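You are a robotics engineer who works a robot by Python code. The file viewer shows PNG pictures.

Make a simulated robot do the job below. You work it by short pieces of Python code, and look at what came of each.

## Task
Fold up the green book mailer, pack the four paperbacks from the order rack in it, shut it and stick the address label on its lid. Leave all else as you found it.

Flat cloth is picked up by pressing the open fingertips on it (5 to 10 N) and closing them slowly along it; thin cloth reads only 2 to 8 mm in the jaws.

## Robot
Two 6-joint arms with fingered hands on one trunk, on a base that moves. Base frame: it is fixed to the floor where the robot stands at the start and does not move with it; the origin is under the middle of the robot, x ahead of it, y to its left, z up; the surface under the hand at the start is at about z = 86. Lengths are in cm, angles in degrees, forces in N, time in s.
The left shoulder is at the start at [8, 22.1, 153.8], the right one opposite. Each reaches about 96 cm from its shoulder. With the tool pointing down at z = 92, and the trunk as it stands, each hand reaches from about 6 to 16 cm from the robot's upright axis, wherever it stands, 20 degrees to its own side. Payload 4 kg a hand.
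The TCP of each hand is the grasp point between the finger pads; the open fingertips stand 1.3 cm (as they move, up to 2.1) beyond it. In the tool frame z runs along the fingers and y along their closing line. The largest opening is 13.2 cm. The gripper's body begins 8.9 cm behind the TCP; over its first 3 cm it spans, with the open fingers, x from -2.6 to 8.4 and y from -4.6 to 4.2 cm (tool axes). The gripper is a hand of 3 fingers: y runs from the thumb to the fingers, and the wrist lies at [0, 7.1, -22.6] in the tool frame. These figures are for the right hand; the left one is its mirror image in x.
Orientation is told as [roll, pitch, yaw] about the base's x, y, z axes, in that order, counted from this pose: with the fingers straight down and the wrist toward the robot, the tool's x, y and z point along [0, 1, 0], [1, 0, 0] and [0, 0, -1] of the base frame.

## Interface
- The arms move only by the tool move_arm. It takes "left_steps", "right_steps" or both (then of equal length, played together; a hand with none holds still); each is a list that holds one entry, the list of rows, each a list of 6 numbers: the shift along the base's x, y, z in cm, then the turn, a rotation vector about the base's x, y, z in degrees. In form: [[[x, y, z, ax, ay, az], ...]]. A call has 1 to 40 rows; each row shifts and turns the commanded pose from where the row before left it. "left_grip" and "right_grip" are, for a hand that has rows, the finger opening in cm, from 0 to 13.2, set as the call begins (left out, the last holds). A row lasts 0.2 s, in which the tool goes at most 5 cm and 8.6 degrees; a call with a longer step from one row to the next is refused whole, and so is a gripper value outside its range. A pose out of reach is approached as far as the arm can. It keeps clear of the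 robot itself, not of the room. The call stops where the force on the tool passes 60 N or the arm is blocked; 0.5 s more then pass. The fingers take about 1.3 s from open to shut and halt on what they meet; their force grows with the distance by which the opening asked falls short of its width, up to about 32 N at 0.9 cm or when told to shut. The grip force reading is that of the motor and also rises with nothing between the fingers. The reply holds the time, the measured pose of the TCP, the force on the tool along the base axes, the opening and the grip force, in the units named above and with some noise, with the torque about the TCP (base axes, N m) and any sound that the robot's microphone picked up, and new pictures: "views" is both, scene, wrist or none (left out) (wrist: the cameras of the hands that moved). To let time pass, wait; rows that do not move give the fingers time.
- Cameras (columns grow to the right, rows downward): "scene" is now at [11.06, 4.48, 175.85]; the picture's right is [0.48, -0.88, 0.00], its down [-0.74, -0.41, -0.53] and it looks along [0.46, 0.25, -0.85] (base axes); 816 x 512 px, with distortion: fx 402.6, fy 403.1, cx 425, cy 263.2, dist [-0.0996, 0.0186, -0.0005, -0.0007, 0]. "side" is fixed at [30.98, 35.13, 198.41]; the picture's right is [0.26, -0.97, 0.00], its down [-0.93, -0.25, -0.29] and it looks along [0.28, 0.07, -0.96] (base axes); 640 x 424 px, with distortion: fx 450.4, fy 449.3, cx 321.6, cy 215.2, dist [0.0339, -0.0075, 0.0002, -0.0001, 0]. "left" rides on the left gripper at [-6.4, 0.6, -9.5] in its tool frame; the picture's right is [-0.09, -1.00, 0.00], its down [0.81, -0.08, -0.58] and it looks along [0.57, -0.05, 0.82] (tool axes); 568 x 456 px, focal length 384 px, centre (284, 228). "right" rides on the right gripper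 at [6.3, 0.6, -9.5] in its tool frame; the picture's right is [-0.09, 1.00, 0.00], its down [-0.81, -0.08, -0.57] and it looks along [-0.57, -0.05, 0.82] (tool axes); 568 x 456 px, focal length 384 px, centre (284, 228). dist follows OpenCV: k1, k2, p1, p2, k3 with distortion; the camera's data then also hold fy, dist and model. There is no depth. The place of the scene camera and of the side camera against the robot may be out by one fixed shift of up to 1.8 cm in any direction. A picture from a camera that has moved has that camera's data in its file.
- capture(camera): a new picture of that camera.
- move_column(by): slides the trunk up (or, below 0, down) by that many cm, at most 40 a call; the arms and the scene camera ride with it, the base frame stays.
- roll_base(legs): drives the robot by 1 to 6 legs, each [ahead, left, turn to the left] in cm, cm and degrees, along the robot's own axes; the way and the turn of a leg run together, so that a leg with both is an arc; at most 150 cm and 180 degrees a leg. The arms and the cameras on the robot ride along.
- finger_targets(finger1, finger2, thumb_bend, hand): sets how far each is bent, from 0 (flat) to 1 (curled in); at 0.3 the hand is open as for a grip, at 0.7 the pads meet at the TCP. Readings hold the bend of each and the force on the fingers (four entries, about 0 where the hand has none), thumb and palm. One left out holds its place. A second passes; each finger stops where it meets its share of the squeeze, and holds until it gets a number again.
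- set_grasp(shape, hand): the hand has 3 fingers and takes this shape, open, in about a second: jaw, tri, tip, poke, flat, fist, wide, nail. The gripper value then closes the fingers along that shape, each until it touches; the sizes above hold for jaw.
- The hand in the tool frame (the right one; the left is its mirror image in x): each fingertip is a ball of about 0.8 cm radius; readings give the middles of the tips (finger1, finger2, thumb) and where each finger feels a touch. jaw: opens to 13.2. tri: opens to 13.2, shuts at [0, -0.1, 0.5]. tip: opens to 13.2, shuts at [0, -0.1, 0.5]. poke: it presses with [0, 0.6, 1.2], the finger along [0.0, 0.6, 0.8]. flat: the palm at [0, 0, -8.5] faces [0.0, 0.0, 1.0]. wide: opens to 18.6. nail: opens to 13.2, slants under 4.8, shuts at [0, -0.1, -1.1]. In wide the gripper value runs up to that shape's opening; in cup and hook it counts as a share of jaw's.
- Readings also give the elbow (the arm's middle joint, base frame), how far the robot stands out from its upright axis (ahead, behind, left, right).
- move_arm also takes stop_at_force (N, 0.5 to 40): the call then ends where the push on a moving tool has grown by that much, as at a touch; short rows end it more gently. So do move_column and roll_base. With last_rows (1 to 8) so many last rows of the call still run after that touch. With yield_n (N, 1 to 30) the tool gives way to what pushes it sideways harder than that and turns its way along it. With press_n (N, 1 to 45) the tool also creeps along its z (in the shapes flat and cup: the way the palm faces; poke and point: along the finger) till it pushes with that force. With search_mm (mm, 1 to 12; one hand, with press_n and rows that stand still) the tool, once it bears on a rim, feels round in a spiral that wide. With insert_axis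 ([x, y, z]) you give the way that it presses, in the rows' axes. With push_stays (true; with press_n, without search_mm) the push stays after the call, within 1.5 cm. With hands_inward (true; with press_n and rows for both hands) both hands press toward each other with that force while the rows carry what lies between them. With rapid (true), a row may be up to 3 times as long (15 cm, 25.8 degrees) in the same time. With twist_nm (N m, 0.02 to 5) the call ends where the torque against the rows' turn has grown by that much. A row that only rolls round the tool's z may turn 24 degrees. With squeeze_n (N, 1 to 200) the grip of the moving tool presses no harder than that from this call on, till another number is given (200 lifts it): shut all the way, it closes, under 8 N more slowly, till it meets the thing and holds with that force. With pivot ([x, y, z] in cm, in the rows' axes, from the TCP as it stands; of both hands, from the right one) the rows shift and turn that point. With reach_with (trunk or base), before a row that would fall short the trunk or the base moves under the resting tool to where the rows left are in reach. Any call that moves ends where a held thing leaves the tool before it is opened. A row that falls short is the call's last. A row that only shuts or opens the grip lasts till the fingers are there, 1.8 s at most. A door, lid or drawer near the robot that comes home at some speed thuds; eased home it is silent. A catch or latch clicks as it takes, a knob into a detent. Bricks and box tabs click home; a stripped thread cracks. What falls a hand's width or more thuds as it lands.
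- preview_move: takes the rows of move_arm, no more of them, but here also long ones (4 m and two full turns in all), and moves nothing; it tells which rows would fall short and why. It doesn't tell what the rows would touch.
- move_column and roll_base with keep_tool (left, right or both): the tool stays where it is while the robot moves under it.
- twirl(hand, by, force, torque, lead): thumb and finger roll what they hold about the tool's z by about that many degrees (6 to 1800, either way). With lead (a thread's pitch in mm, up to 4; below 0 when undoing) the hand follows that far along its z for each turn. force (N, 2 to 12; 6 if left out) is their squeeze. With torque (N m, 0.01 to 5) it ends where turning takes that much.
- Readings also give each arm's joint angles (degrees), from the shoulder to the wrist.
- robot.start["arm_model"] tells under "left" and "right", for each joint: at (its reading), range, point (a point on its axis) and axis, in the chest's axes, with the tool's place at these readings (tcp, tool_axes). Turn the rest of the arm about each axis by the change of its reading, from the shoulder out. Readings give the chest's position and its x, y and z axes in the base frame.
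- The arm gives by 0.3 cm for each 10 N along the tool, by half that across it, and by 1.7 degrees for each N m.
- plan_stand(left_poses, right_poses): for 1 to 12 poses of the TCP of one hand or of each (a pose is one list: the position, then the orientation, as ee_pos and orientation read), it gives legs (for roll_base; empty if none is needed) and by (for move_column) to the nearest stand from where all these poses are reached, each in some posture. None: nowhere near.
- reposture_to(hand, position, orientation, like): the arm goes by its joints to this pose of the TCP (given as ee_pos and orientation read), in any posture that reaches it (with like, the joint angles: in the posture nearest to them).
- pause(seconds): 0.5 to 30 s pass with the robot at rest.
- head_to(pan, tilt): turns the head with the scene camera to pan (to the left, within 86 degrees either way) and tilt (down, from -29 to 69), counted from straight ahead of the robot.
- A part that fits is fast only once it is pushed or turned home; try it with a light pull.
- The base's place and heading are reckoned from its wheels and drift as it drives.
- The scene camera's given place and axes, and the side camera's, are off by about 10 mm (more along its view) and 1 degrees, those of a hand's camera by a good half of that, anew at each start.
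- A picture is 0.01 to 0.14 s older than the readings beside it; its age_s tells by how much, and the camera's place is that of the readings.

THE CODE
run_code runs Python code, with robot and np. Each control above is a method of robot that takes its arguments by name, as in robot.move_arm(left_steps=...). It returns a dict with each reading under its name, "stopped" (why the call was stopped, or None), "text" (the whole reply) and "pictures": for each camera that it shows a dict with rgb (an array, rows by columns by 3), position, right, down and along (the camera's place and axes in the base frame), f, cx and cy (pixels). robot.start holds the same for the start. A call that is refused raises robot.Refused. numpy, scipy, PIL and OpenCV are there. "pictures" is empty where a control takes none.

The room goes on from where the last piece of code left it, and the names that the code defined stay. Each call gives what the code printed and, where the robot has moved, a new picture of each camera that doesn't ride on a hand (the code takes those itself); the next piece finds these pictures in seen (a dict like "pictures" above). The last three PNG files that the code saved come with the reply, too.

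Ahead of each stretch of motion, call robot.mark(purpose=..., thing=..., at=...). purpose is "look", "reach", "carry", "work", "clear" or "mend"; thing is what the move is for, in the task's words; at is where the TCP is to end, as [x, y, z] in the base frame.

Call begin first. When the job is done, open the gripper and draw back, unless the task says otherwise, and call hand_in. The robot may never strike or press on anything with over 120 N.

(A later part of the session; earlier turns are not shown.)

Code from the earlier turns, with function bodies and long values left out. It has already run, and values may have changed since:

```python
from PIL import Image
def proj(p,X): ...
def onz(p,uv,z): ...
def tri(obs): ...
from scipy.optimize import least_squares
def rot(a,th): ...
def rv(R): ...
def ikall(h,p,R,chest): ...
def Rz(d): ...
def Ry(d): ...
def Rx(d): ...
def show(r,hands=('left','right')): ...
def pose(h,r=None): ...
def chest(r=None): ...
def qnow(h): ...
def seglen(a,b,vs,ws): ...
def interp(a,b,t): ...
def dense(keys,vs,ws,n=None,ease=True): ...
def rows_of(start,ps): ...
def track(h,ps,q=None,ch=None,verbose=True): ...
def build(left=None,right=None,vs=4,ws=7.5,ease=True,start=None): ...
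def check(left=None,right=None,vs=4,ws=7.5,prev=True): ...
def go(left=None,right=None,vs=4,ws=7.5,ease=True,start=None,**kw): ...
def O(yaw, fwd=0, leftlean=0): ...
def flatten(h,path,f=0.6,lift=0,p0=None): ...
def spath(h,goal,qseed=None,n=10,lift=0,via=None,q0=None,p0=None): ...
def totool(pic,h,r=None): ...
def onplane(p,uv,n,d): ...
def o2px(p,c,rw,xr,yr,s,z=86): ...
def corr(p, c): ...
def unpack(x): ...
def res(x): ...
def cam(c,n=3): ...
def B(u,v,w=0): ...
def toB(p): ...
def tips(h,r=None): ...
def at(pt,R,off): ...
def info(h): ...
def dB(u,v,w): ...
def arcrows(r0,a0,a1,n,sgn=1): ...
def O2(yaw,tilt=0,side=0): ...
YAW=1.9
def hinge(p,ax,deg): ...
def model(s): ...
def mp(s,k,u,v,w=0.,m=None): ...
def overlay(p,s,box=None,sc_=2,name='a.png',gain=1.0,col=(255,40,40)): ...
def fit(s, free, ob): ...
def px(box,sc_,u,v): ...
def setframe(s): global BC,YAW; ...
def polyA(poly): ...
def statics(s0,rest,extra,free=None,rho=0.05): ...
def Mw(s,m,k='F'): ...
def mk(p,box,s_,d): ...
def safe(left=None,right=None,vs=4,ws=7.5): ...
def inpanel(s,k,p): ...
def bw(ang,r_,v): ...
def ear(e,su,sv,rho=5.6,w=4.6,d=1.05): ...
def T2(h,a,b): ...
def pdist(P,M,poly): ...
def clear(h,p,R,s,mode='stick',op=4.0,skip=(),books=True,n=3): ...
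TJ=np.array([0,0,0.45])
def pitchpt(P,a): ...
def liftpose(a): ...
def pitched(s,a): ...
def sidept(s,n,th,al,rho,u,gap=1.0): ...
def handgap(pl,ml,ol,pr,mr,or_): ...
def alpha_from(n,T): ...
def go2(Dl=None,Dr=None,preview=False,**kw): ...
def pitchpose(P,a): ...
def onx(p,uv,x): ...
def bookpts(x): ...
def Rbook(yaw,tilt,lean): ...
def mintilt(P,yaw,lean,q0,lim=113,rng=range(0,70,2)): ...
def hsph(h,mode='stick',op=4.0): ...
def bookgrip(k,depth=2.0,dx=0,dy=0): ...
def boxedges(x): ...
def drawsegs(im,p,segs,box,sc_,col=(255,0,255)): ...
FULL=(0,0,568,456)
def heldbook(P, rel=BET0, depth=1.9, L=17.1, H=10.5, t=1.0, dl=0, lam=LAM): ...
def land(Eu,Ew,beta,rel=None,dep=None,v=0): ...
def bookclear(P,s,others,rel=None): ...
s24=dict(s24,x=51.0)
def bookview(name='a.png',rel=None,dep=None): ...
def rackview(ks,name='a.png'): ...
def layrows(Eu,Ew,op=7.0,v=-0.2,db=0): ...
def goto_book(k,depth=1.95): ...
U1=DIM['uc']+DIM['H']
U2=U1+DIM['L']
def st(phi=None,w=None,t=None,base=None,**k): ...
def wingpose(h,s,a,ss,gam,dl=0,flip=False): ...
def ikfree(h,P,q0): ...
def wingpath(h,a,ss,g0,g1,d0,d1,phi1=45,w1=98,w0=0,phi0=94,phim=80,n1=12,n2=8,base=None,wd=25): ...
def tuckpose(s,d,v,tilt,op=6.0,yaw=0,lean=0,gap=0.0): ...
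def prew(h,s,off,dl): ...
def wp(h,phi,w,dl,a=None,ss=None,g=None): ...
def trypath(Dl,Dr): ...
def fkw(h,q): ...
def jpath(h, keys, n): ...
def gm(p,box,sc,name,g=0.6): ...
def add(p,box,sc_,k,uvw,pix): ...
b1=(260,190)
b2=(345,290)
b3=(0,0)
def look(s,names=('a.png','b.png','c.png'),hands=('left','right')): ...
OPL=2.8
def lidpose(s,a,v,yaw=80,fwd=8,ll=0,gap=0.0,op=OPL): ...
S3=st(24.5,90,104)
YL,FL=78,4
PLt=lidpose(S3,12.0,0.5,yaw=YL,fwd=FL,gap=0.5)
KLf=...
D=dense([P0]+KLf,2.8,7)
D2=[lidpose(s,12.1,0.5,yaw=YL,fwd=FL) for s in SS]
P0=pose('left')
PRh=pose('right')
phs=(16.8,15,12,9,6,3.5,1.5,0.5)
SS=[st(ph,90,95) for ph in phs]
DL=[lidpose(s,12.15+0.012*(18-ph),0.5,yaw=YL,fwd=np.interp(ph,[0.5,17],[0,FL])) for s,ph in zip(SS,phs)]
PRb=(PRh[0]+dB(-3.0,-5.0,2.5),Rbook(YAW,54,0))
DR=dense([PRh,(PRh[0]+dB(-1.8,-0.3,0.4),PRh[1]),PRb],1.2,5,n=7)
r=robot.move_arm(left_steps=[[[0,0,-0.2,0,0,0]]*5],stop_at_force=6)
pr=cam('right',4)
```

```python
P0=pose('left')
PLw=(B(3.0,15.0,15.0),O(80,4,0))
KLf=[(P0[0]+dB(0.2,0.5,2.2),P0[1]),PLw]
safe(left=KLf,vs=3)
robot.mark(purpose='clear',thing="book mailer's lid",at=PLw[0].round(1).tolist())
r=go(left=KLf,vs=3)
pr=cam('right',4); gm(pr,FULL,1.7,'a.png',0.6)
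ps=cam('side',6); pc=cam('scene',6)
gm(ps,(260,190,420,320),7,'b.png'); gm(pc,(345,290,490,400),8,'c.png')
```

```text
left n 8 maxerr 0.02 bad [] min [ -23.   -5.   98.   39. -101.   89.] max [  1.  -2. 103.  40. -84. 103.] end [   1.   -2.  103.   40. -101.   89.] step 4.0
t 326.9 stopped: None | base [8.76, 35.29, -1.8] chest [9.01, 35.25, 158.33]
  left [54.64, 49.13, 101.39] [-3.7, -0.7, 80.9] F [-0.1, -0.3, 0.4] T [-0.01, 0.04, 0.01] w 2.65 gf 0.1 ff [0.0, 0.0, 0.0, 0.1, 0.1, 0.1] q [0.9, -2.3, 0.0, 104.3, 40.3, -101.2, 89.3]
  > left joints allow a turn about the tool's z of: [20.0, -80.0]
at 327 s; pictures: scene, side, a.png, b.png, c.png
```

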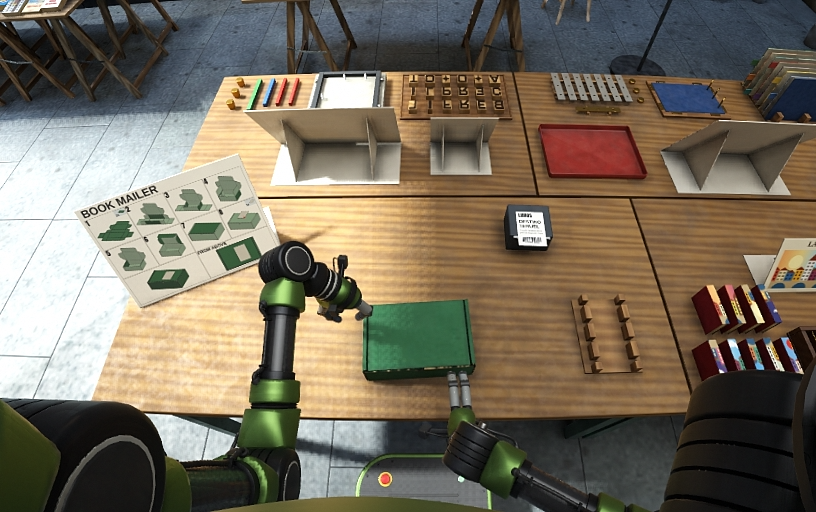

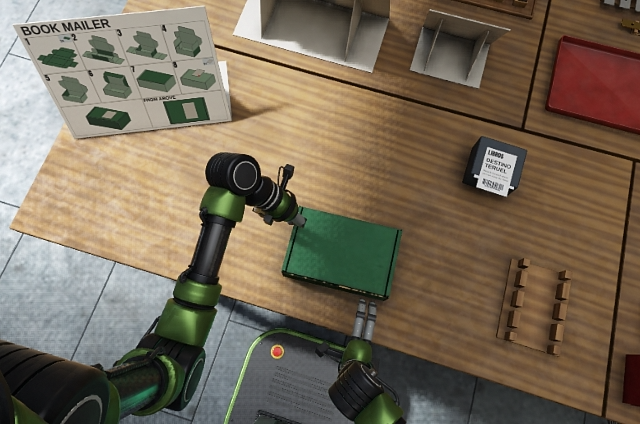

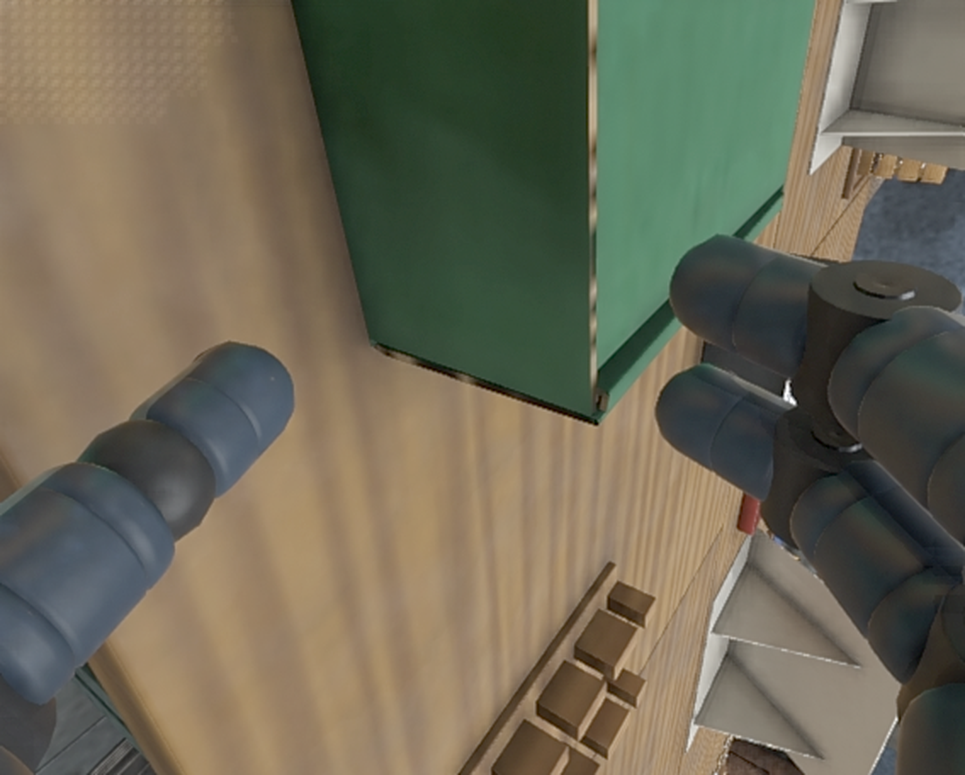

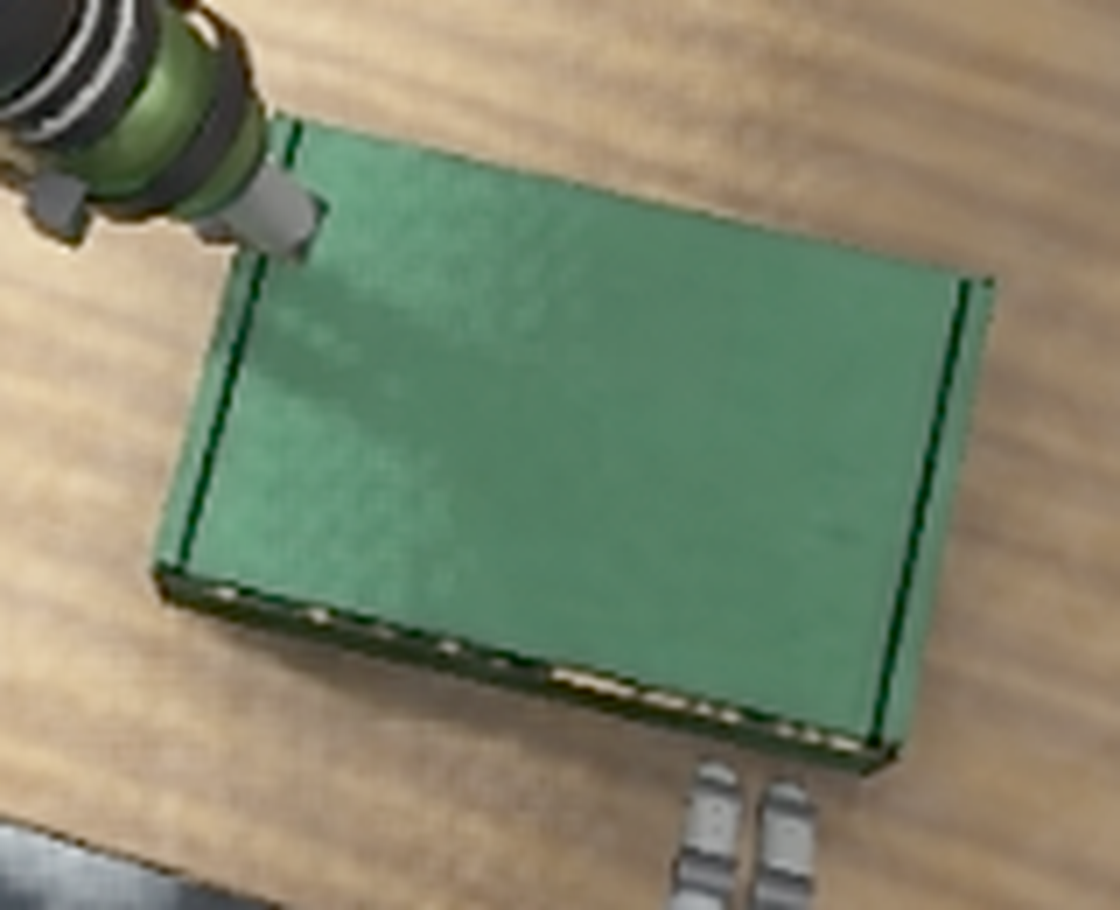

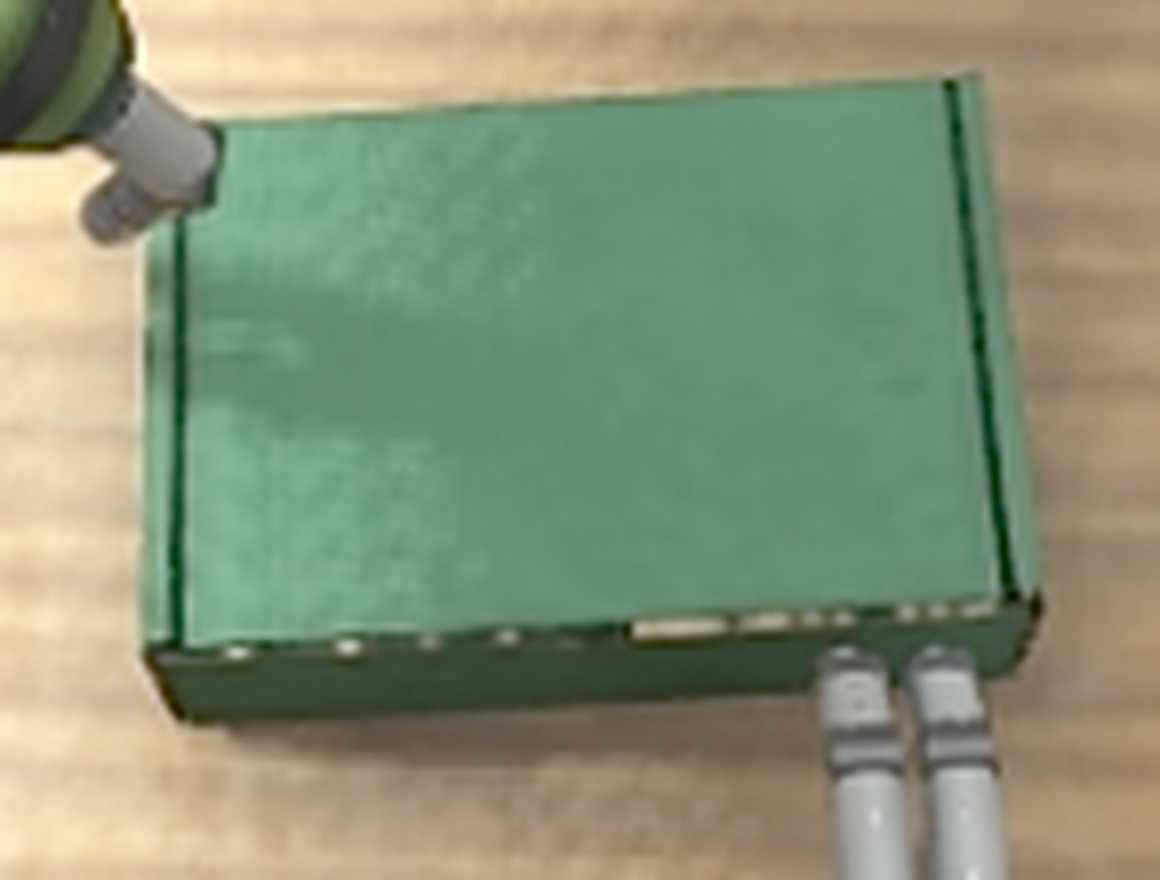

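```python
ob=[]
add(ps,b1,7,'lid',(U1,-11.55,-0.3),(958,278)); add(ps,b1,7,'lid',(U2,-11.55,-0.3),(869,735)); add(ps,b1,7,'lid',(U1,11.55,-0.3),(304,120)); add(ps,b1,7,'lid',(U2,11.55,-0.3),(190,570))
add(ps,b1,7,'oR',(-8.1,-20.75,-0.3),(900,752)); add(ps,b1,7,'oR',(8.1,-20.75,-0.3),(995,280)); add(ps,b1,7,'oL',(-8.1,20.75,-0.3),(153,570))
add(pc,b2,8,'lid',(U2,11.55,-0.3),(186,645)); add(pc,b2,8,'lid',(U2,-11.55,-0.3),(1000,597)); add(pc,b2,8,'lid',(U1,-11.55,-0.3),(941,80))
add(pc,b2,8,'oL',(-8.1,20.75,-0.3),(143,652)); add(pc,b2,8,'oR',(-8.1,-20.75,-0.3),(1042,595))
add(pc,b2,8,'F',(-8.15,12.4,-0.3),(182,722)); add(pc,b2,8,'F',(-8.15,-12.4,-0.3),(1015,674))
add(pr,b3,1.7,'oR',(-8.1,-20.75,-0.3),(599,424)); add(pr,b3,1.7,'F',(-8.15,-12.3,-0.3),(370,343))
s27=fit(st(-1,90,89),['x','y','yaw','B'],ob)
s27['lid']=181-s27['B']
bL1=(455,125,540,210); bL2=(492,195,562,262)
gm(ps,bL1,11,'a.png',0.8); gm(pc,bL2,14,'b.png',0.8)
```

```text
{'x': 52.06, 'y': 34.08, 'yaw': 1.15, 'B': 89.76} res [1.1 0.3 0.2 0.2 0.5 0.3 0.2 0.1 0.9 0.3 0.5 1.  0.  0.  0.9 0.1 0.8 0.2 1.  0.1 0.6 0.1 1.2 0.2 1.6 1.8 0.2 1.4 0.1 0.8 0.3 1.7]
at 327 s; pictures: a.png, b.png
```

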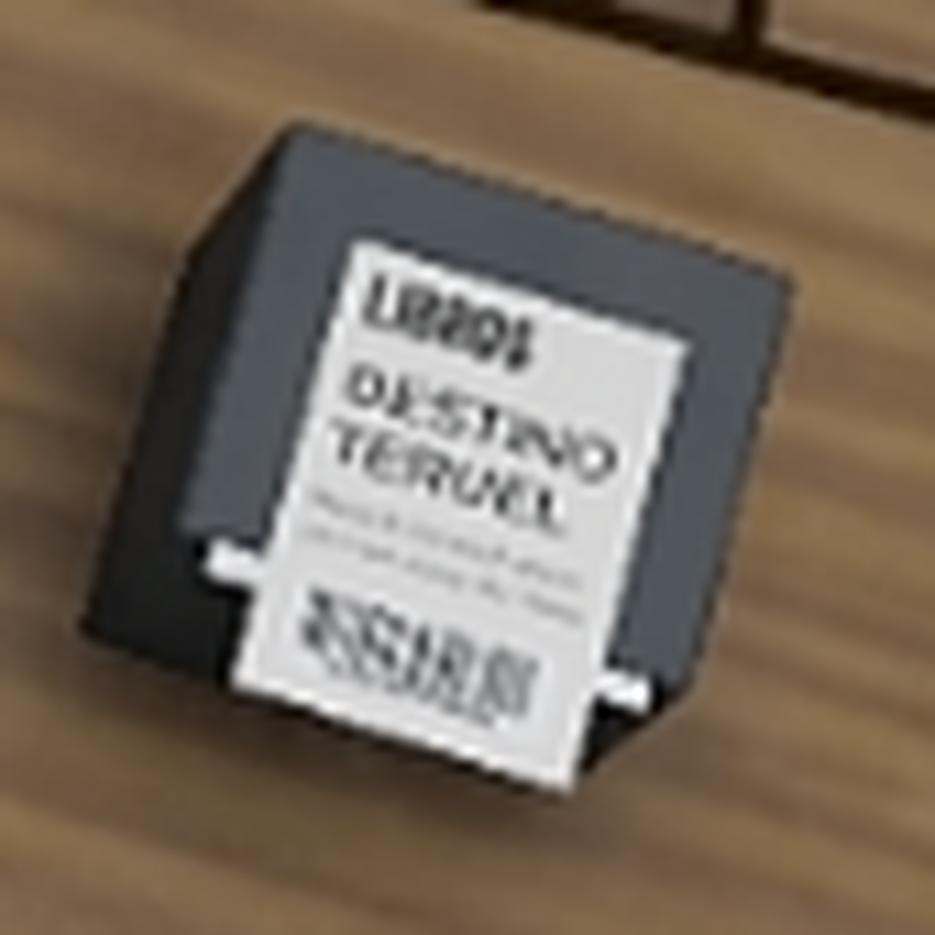

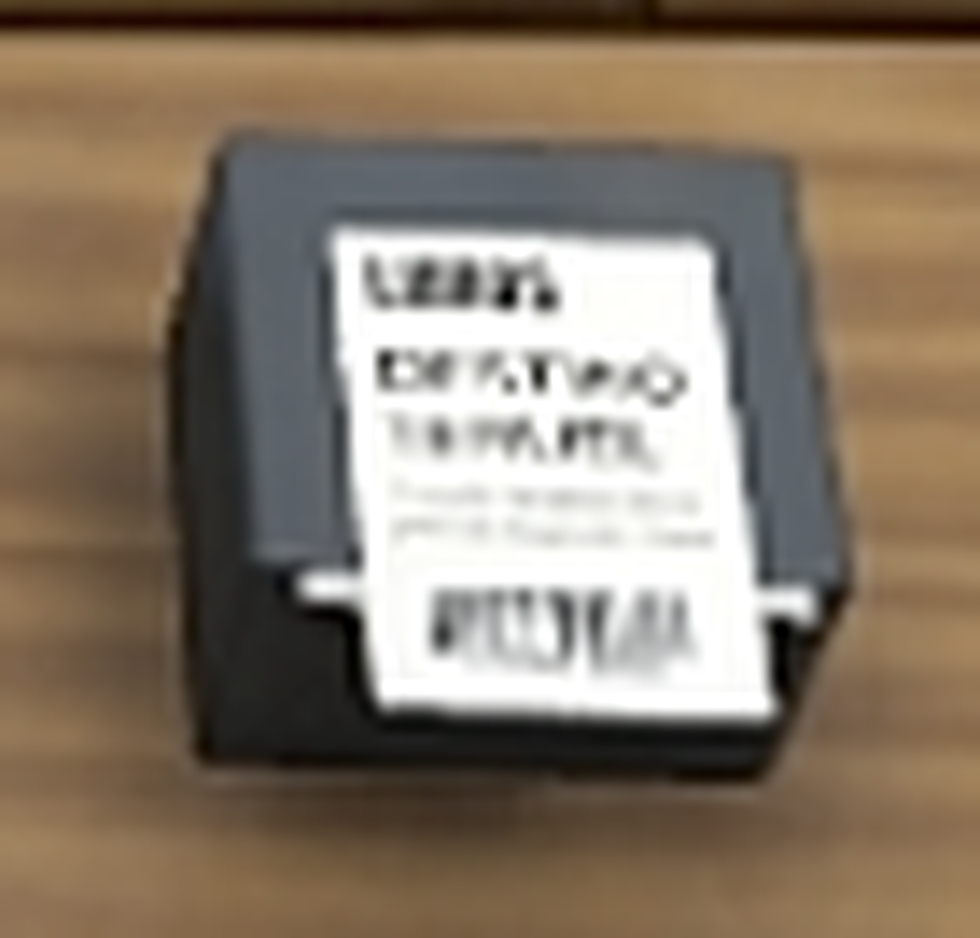

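```python
LS={'FL':(229,685),'FR':(571,796),'BL':(354,237),'BR':(690,345),'barL':(208,558),'barR':(652,696),'dFL':(178,520),'dBL':(290,120),'dBR':(797,278),'footFL':(80,632)}
LC={'FL':(378,712),'FR':(781,722),'BL':(328,228),'BR':(710,240),'barL':(298,586),'barR':(820,606),'dFL':(255,555),'dBL':(225,135),'dBR':(793,155),'footFL':(197,768)}
LOBS={k:[(ps,px(bL1,11,*LS[k])),(pc,px(bL2,14,*LC[k]))] for k in LS}
for k in LS:
    try: t=tri(LOBS[k])
    except Exception as e: t=e
    print(k,t,[np.round(onz(p,*q,93.9),2) if False else None for p,q in LOBS[k]])
```

```text
FL (array([76.21,  6.27, 93.63]), [0.2710315107053266, 0.23097055089190335]) [None, None]
FR (array([75.33, -1.32, 94.12]), [0.34167595924571703, 0.284491426709132]) [None, None]
BL (array([87.44,  5.51, 94.33]), [0.1699775098316406, 0.13933135256140078]) [None, None]
BR (array([86.43, -2.04, 94.86]), [0.10131544199142593, 0.07585441277752654]) [None, None]
barL (array([78.95,  7.39, 93.99]), [0.026480215875389575, 0.029573324612529782]) [None, None]
barR (array([78.5 , -2.98, 93.35]), [0.2765952729358994, 0.2253446475102464]) [None, None]
dFL (array([79.62,  8.19, 94.14]), [0.12959762726532092, 0.10630620013865356]) [None, None]
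dBL (array([90.13,  7.24, 94.08]), [0.5196620978379429, 0.44176495957757794]) [None, None]
dBR (array([89.02, -4.4 , 94.28]), [0.2947591964734966, 0.23579193891037106]) [None, None]
footFL (array([80.17,  7.87, 85.78]), [0.22444847397976028, 0.1916813665326548]) [None, None]
at 327 s; pictures: none, as the robot has not moved
```

```python
s24.update(x=s27['x'],y=s27['y'],yaw=s27['yaw'],B=89.5,F=89); setframe(s24)
SC=st(-1,90,89)
LF=np.array([75.8,2.45,94.0]); LY=-4.5; TL=69
def labpose(din,dz=0,tilt=TL): return at(LF+Rz(LY)@np.array([din,0,dz]),Rbook(LY,tilt,0),TJ)
P0=pose('right')
PRE=labpose(-4.5,1.0)
KR=[(np.array([41.0,19.5,98.0]),Rbook(0,55,0)),(np.array([52,10,99.0]),Rbook(-2,60,0)),(np.array([64,3.6,97.0]),Rbook(LY,67,0)),PRE]
D=dense([P0]+KR,4.2,8)
print([clear('right',*P,SC,'jaw',6 if i<2 else 3.2,books=False,n=1)[0] for i,P in enumerate(D)])
Q,E=track('right',D+[labpose(1.4)]); print(Q[:,:2].round().astype(int).tolist())
trypath(None,D+[labpose(-1.5,0.3),labpose(1.4)])
```

```text
[('F:fing', 4.0), ('F:thumb', 4.5), ('oR:thumb', 3.5), ('oR:thumb', 5.0), ('oR:thumb', 7.3), ('table:thumb', 9.2), ('table:thumb', 8.7), ('table:thumb', 8.0), ('table:thumb', 7.3), ('table:thumb', 6.5), ('table:thumb', 5.5), ('table:thumb', 4.9)]
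right n 13 maxerr 0.01 bad [] min [-54. -37.  60. -12. -70. -11.] max [ 12.  13. 118.   5. -44.  54.] end [ 10.  13.  60.   5. -44. -10.] step 15.0
[[-54, -34], [-41, -37], [-27, -37], [-14, -35], [-5, -31], [3, -27], [6, -23], [9, -18], [11, -13], [12, -7], [11, -1], [11, 2], [10, 13]]
right n 14 maxerr 0.01 bad [] min [-54. -37.  60. -12. -70. -11.] max [ 12.  13. 118.   5. -44.  54.] end [ 10.  13.  60.   5. -44. -10.] step 15.0
    ['every row is in reach']
at 327 s; pictures: scene, side
```

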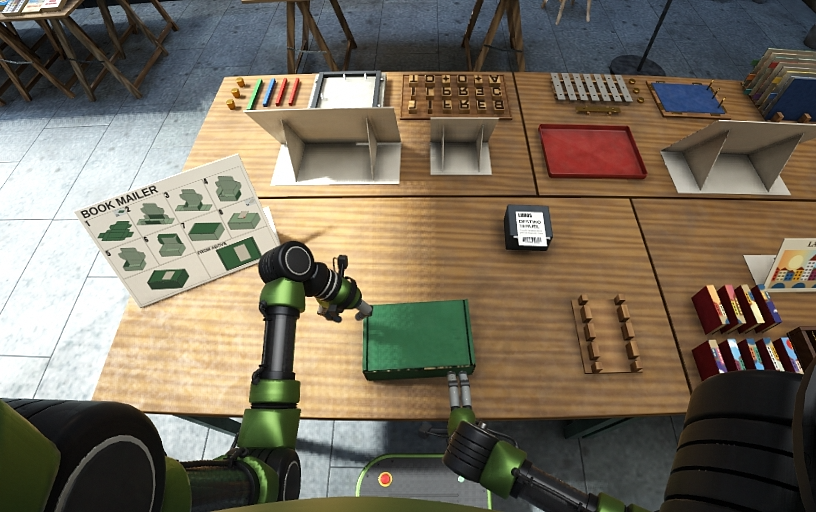

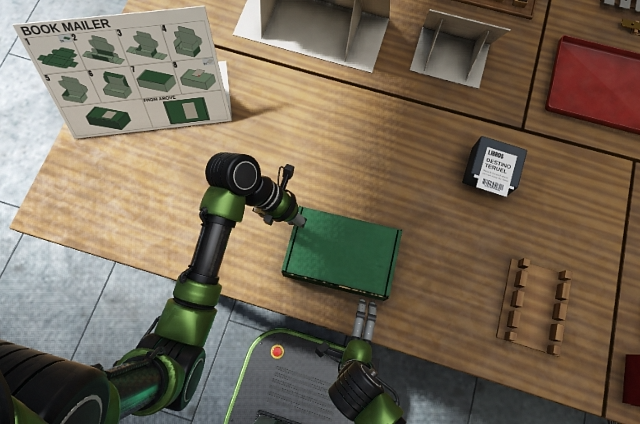

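```python
robot.mark(purpose='reach',thing='address label',at=labpose(1.4)[0].round(1).tolist())
r=go2(None,D,right_grip=3.0)
pr=cam('right',4)
def labedges(F,yaw,pitch=0,L=11.4,W=7.6):
    R=Rz(yaw)@Ry(pitch); V=np.array([[0,W/2,0],[0,-W/2,0],[L,-W/2,0],[L,W/2,0]])@R.T+F
    return [(V[i],V[(i+1)%4]) for i in range(4)]
im=overlay(pr,None,FULL,2,None,1.0); im=drawsegs(im,pr,labedges(LF,LY),np.array(FULL),2); Image.fromarray(im).save('a.png')
gm(pr,FULL,2,'b.png',0.8)
```

```text
t 329.8 stopped: None | base [8.76, 35.29, -1.8] chest [9.12, 35.35, 158.23]
  right [70.71, 2.65, 95.02] [0.5, -68.9, -4.9] F [0.6, 0.0, -0.4] T [-0.02, -0.01, -0.02] w 3.08 gf 0.1 ff [0.1, 0.0, 0.0, 0.0, 0.1, 0.1] q [11.5, 1.4, 0.0, 76.3, 6.1, -49.1, -12.1]
  > right joints allow a turn about the tool's z of: [170.0, -150.0]
at 330 s; pictures: scene, side, a.png, b.png
```

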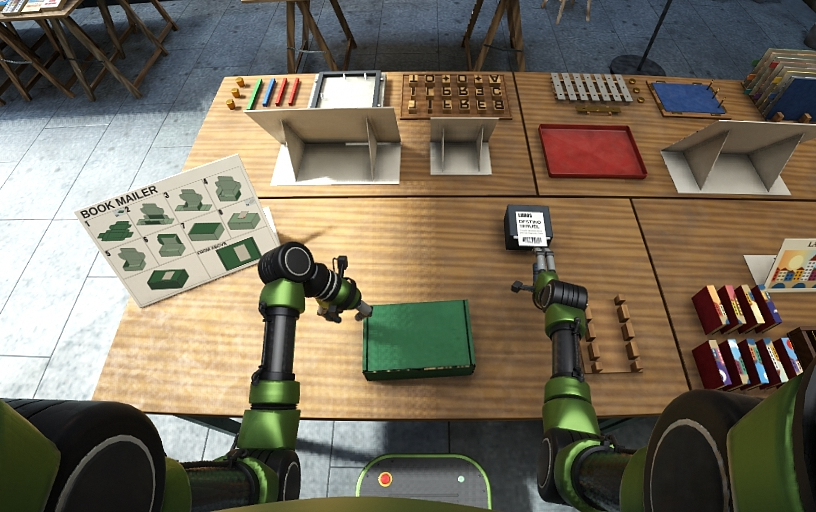

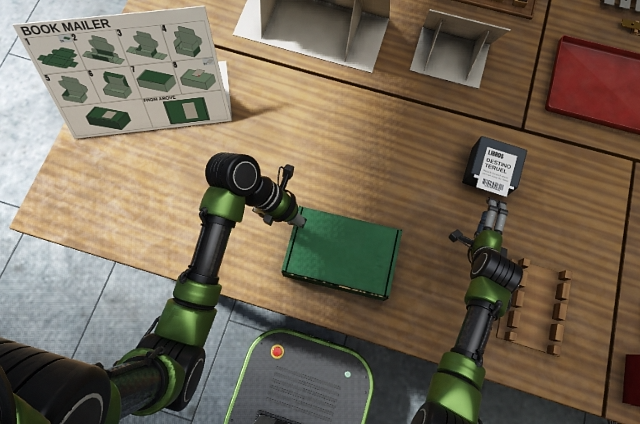

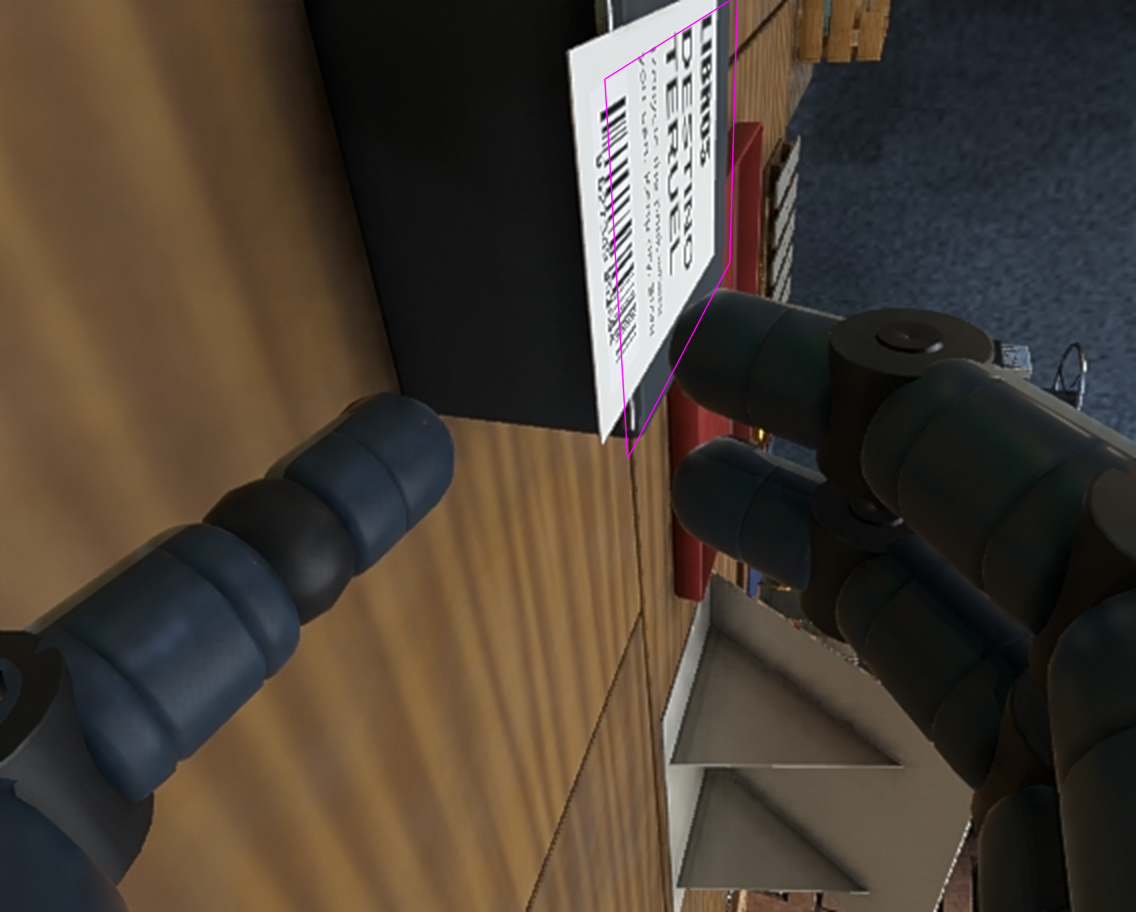

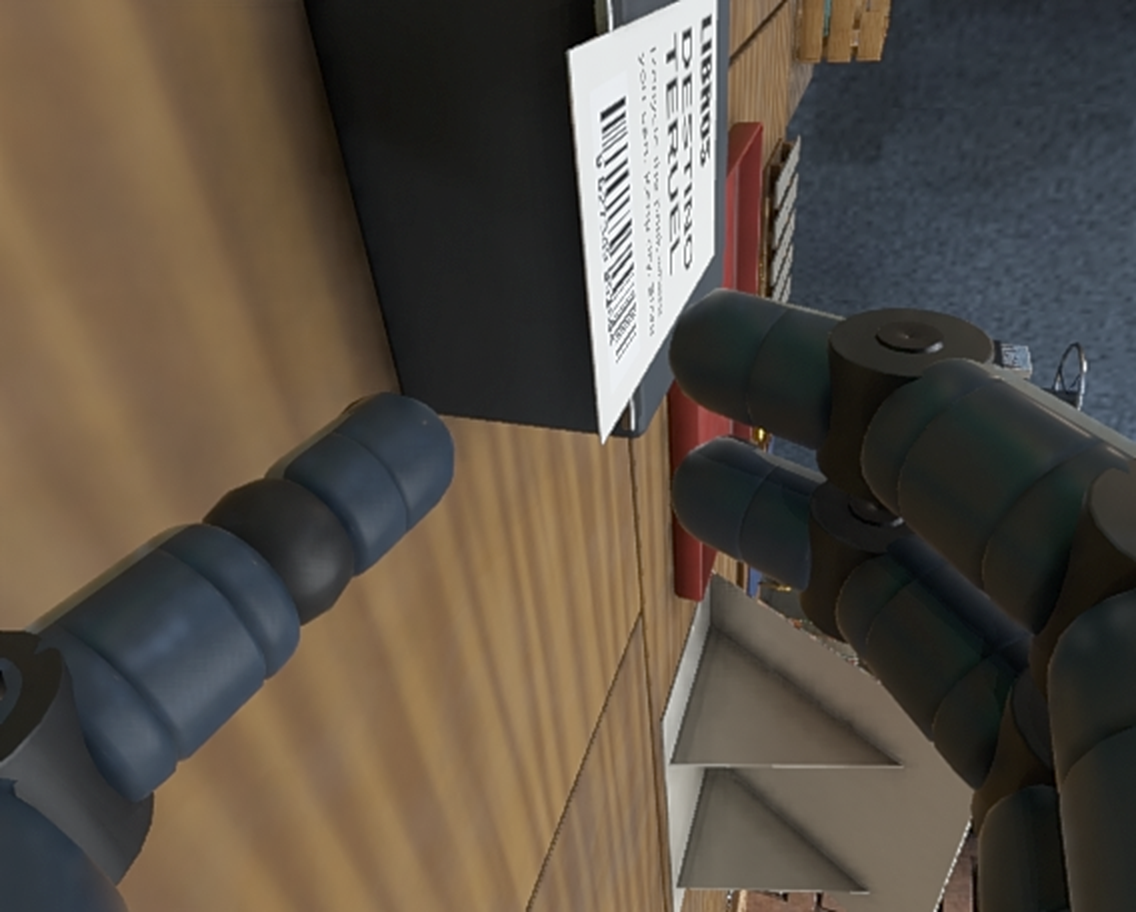

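```python
ps=cam('side',6); pc=cam('scene',6)
WR={'FL':(568,52),'FR':(603,443),'BR':(717,254)}
def corners(x):
    F=x[:3]; R=Rz(x[3])@Ry(x[6]); L,W=x[4],x[5]
    return dict(zip(('FL','FR','BR','BL'),np.array([[0,W/2,0],[0,-W/2,0],[L,-W/2,0],[L,W/2,0]])@R.T+F))
def f(x):
    C=corners(x); out=[]
    for k,v in WR.items(): out+=list((proj(pr,C[k])[0]-px(b3,2,*v))*0.35)
    for k in C:
        for p,q in LOBS[k]: out+=list(proj(p,C[k])[0]-q)
    out.append(x[6]*0.5)
    return np.array(out)
so=least_squares(f,[*LF,LY,11.4,7.6,0]); print(so.x.round(2),so.fun.round(1))
XL=so.x
# the bar and the dispenser's front corner in the wrist picture
for nm,q in (('bar R end',(633,428)),('disp FR top',(640,434))): print(nm,onz(pr,px(b3,2,*q),XL[2]-0.25).round(2),onz(pr,px(b3,2,*q),XL[2]).round(2))
print('foot',onz(pr,px(b3,2,400,385),86.0).round(2),onz(pr,px(b3,2,305,0),86.0).round(2))
```

```text
[76.16  2.54 93.3  -5.11 11.59  7.89 -0.94] [ 0.5  1.1 -0.3  0.8 -0.   1.1 -0.8 -0.8 -1.4 -0.2 -0.5 -0.5 -1.2  0.2 -0.2 -0.6 -0.6  0.5 -0.4 -0.6 -0.8  0.2 -0.5]
bar R end [[78.74 -3.1  93.05]] [[78.03 -2.53 93.3 ]]
disp FR top [[79.27 -3.72 93.05]] [[78.54 -3.12 93.3 ]]
foot [[78.65 -2.52 86.  ]] [[79.49  7.21 86.  ]]
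at 330 s; pictures: none, as the robot has not moved
```

```python
for W_,L_ in ((7.6,11.4),(7.75,11.5),(7.9,11.6)):
    def f(x):
        C=corners(np.r_[x[:4],L_,W_,0]); out=[]
        for k,v in WR.items(): out+=list(proj(pr,C[k])[0]-px(b3,2,*v))
        out.append((x[3]+4.9)*1.0)
        return np.array(out)
    so=least_squares(f,XL[:4]); print(W_,so.x.round(2),so.fun.round(1))
# how well does the wrist camera see its own fingertips?
for t in tips('right'): print(((proj(pr,t)[0]+0.5)*2).round(), 'r px',(0.8*pr['f']/((t-pr['position'])@pr['along'])*2).round())
```

```text
7.6 [75.64  2.9  93.52 -4.8 ] [ 1.2 -0.2 -0.6  0.7 -1.7 -0.7  0.1]
7.75 [75.87  2.78 93.43 -4.6 ] [ 1.2 -0.2 -0.4  0.7 -1.9 -0.6  0.3]
7.9 [76.09  2.66 93.34 -4.4 ] [ 1.2 -0.3 -0.2  0.7 -2.2 -0.5  0.5]
[743. 356.] r px 60.0
[735. 500.] r px 53.0
[409. 464.] r px 55.0
at 330 s; pictures: none, as the robot has not moved
```

```python
LF=np.array([75.95,2.7,93.38]); LY=-4.9
KR=[labpose(-1.8,0.15),labpose(1.3,0.0)]
safe(right=KR,vs=1.8)
r=go(right=KR,vs=1.8)
pr=cam('right',3)
im=overlay(pr,None,FULL,2,None,1.0); im=drawsegs(im,pr,labedges(LF,LY,W=7.75),np.array(FULL),2); Image.fromarray(im).save('a.png')
print(tips('right').round(2))
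```

```text
right n 5 maxerr 0.02 bad [] min [  9.   3.  59.   4. -48. -11.] max [ 11.  13.  74.   6. -43.  -9.] end [  9.  13.  59.   4. -43.  -9.] step 4.0
t 331.6 stopped: None | base [8.76, 35.29, -1.8] chest [9.16, 35.34, 158.23]
  right [77.1, 2.73, 93.59] [-1.1, -68.9, -4.2] F [-0.3, 0.0, 0.0] T [0.03, -0.04, 0.02] w 3.08 gf 0.0 ff [0.0, 0.0, 0.1, 0.1, 0.0, 0.0] q [9.1, 12.8, 0.0, 59.6, 4.0, -43.6, -8.6]
  > right joints allow a turn about the tool's z of: [110.0, -130.0]
[[78.57  3.82 95.57]
 [78.27  1.41 95.58]
 [76.6   2.74 91.18]]
at 332 s; pictures: scene, side, a.png
```

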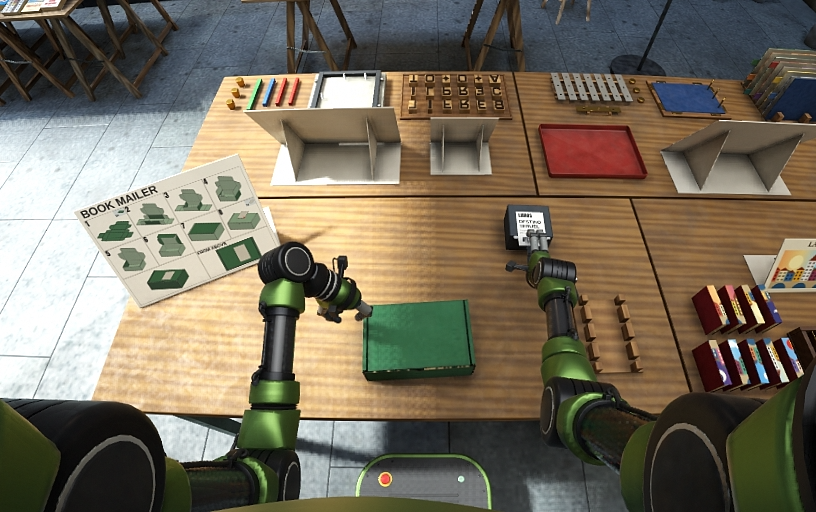

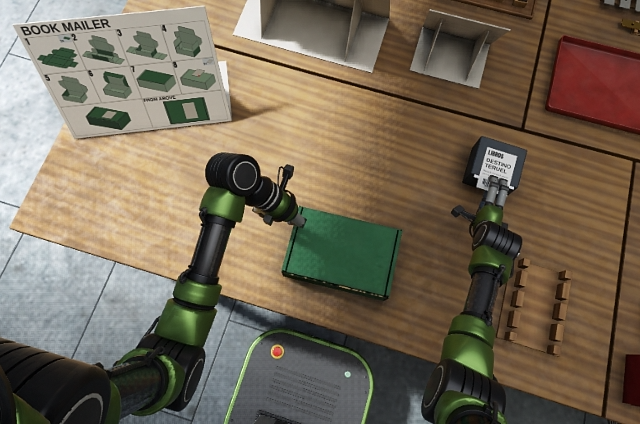

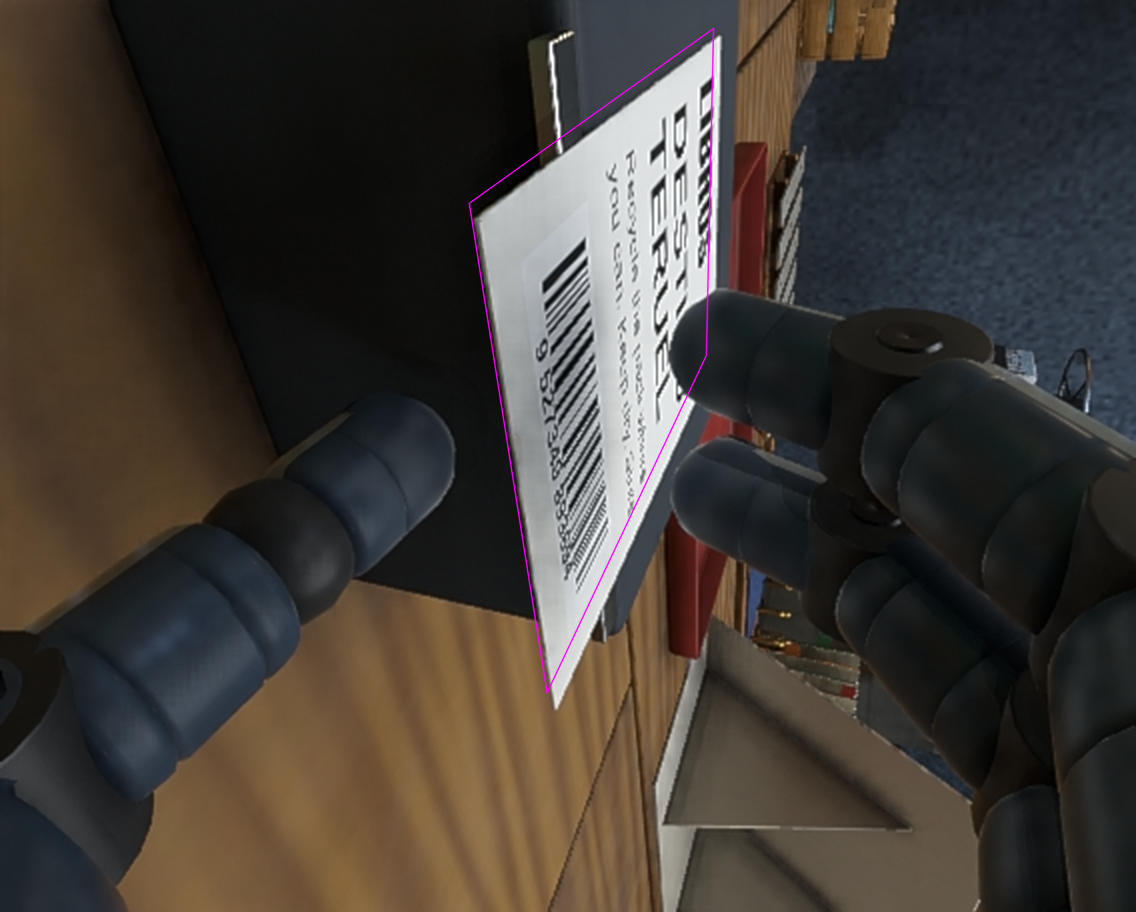

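```python
r=robot.move_arm(right_steps=[[[0,0,0.08,0,0,0]]],right_grip=0,squeeze_n=10); show(r,('right',)); print(tips('right').round(2),r.get('right_touch'))
pr=cam('right',3)
im=overlay(pr,None,FULL,2,None,1.0); im=drawsegs(im,pr,labedges(LF,LY,W=7.75),np.array(FULL),2); Image.fromarray(im).save('a.png')
```

```text
t 333.6 stopped: None | base [8.76, 35.29, -1.8] chest [9.06, 35.2, 158.24]
  right [77.06, 2.63, 93.73] [-1.1, -68.9, -4.2] F [0.4, 0.0, 0.4] T [0.0, -0.06, -0.02] w 0.02 gf 10.4 ff [3.1, 4.7, 0.0, 0.0, 7.4, 0.0] q [9.1, 12.6, 0.0, 60.1, 4.0, -43.8, -8.7]
  > right joints allow a turn about the tool's z of: [110.0, -130.0]
[[77.87  3.73 94.19]
 [77.69  1.32 94.14]
 [77.19  2.62 92.87]] [[1.18, 0.11, 0.61], [-1.06, 0.11, 0.71], [-0.07, -0.25, 0.05]]
at 334 s; pictures: scene, side, a.png
```

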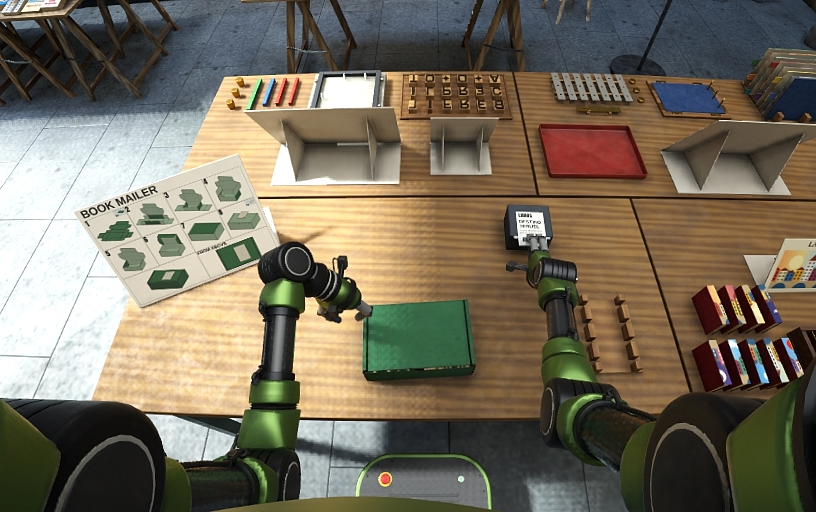

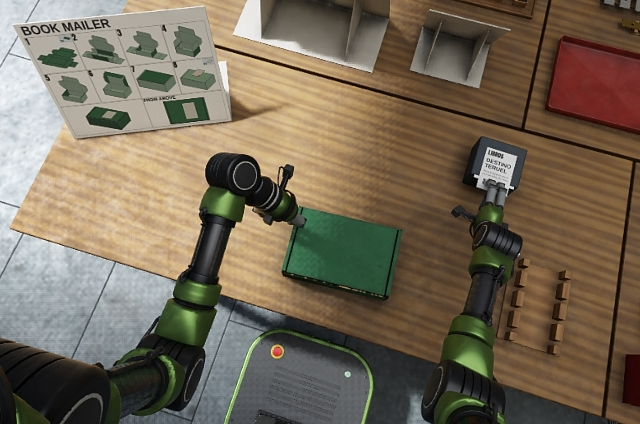

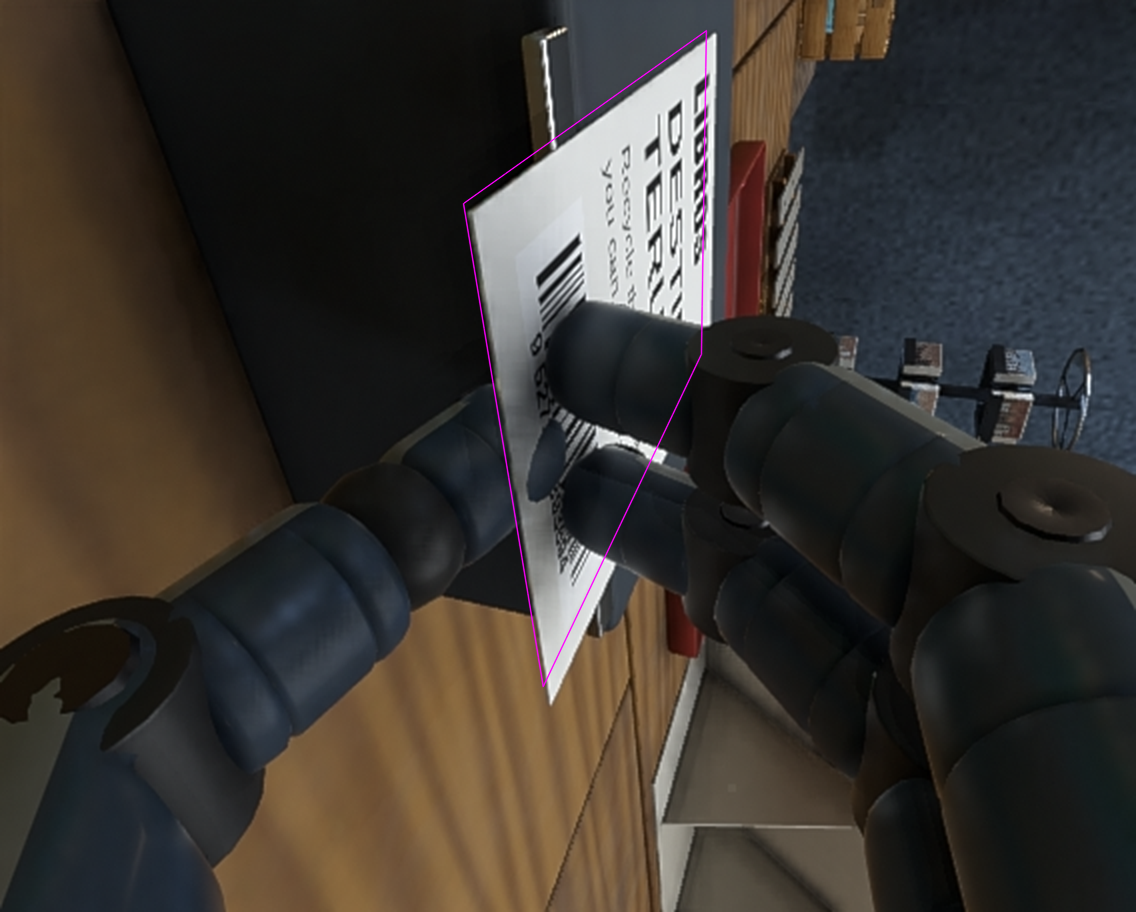

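```python
P0=pose('right')
robot.mark(purpose='carry',thing='address label',at=B(-5,-1.9,11).round(1).tolist())
KR=[(P0[0]+[-0.25,0,1.2],Rbook(LY,67,0)),(P0[0]+[-1.5,0.1,3.6],Rbook(LY,65,0))]
D=dense([P0]+KR,0.7,4)
r=go2(None,D,stop_at_force=8); print(tips('right').round(2),r.get('right_touch'))
pr=cam('right',3); gm(pr,FULL,2,'a.png',0.8)
ps=cam('side',4); pc=cam('scene',4)
gm(ps,(440,115,540,215),9,'b.png',0.8); gm(pc,(487,190,577,280),10,'c.png',0.8)
```

```text
t 336.0 stopped: None | base [8.76, 35.29, -1.8] chest [9.05, 35.2, 158.24]
  right [75.44, 2.78, 97.38] [0.7, -65.3, -5.3] F [-0.2, -0.4, -0.2] T [0.01, -0.07, 0.01] w 0.02 gf 10.4 ff [3.9, 5.1, 0.0, 0.0, 8.8, 0.1] q [9.4, 8.7, 0.0, 73.5, 3.9, -57.1, -8.3]
  > right joints allow a turn about the tool's z of: [170.0, -150.0]
[[76.17  3.94 97.74]
 [76.1   1.47 97.73]
 [75.51  2.76 96.6 ]] [[1.19, 0.03, 0.45], [-1.11, 0.02, 0.59], [-0.01, -0.12, 0.29]]
at 336 s; pictures: scene, side, a.png, b.png, c.png
```

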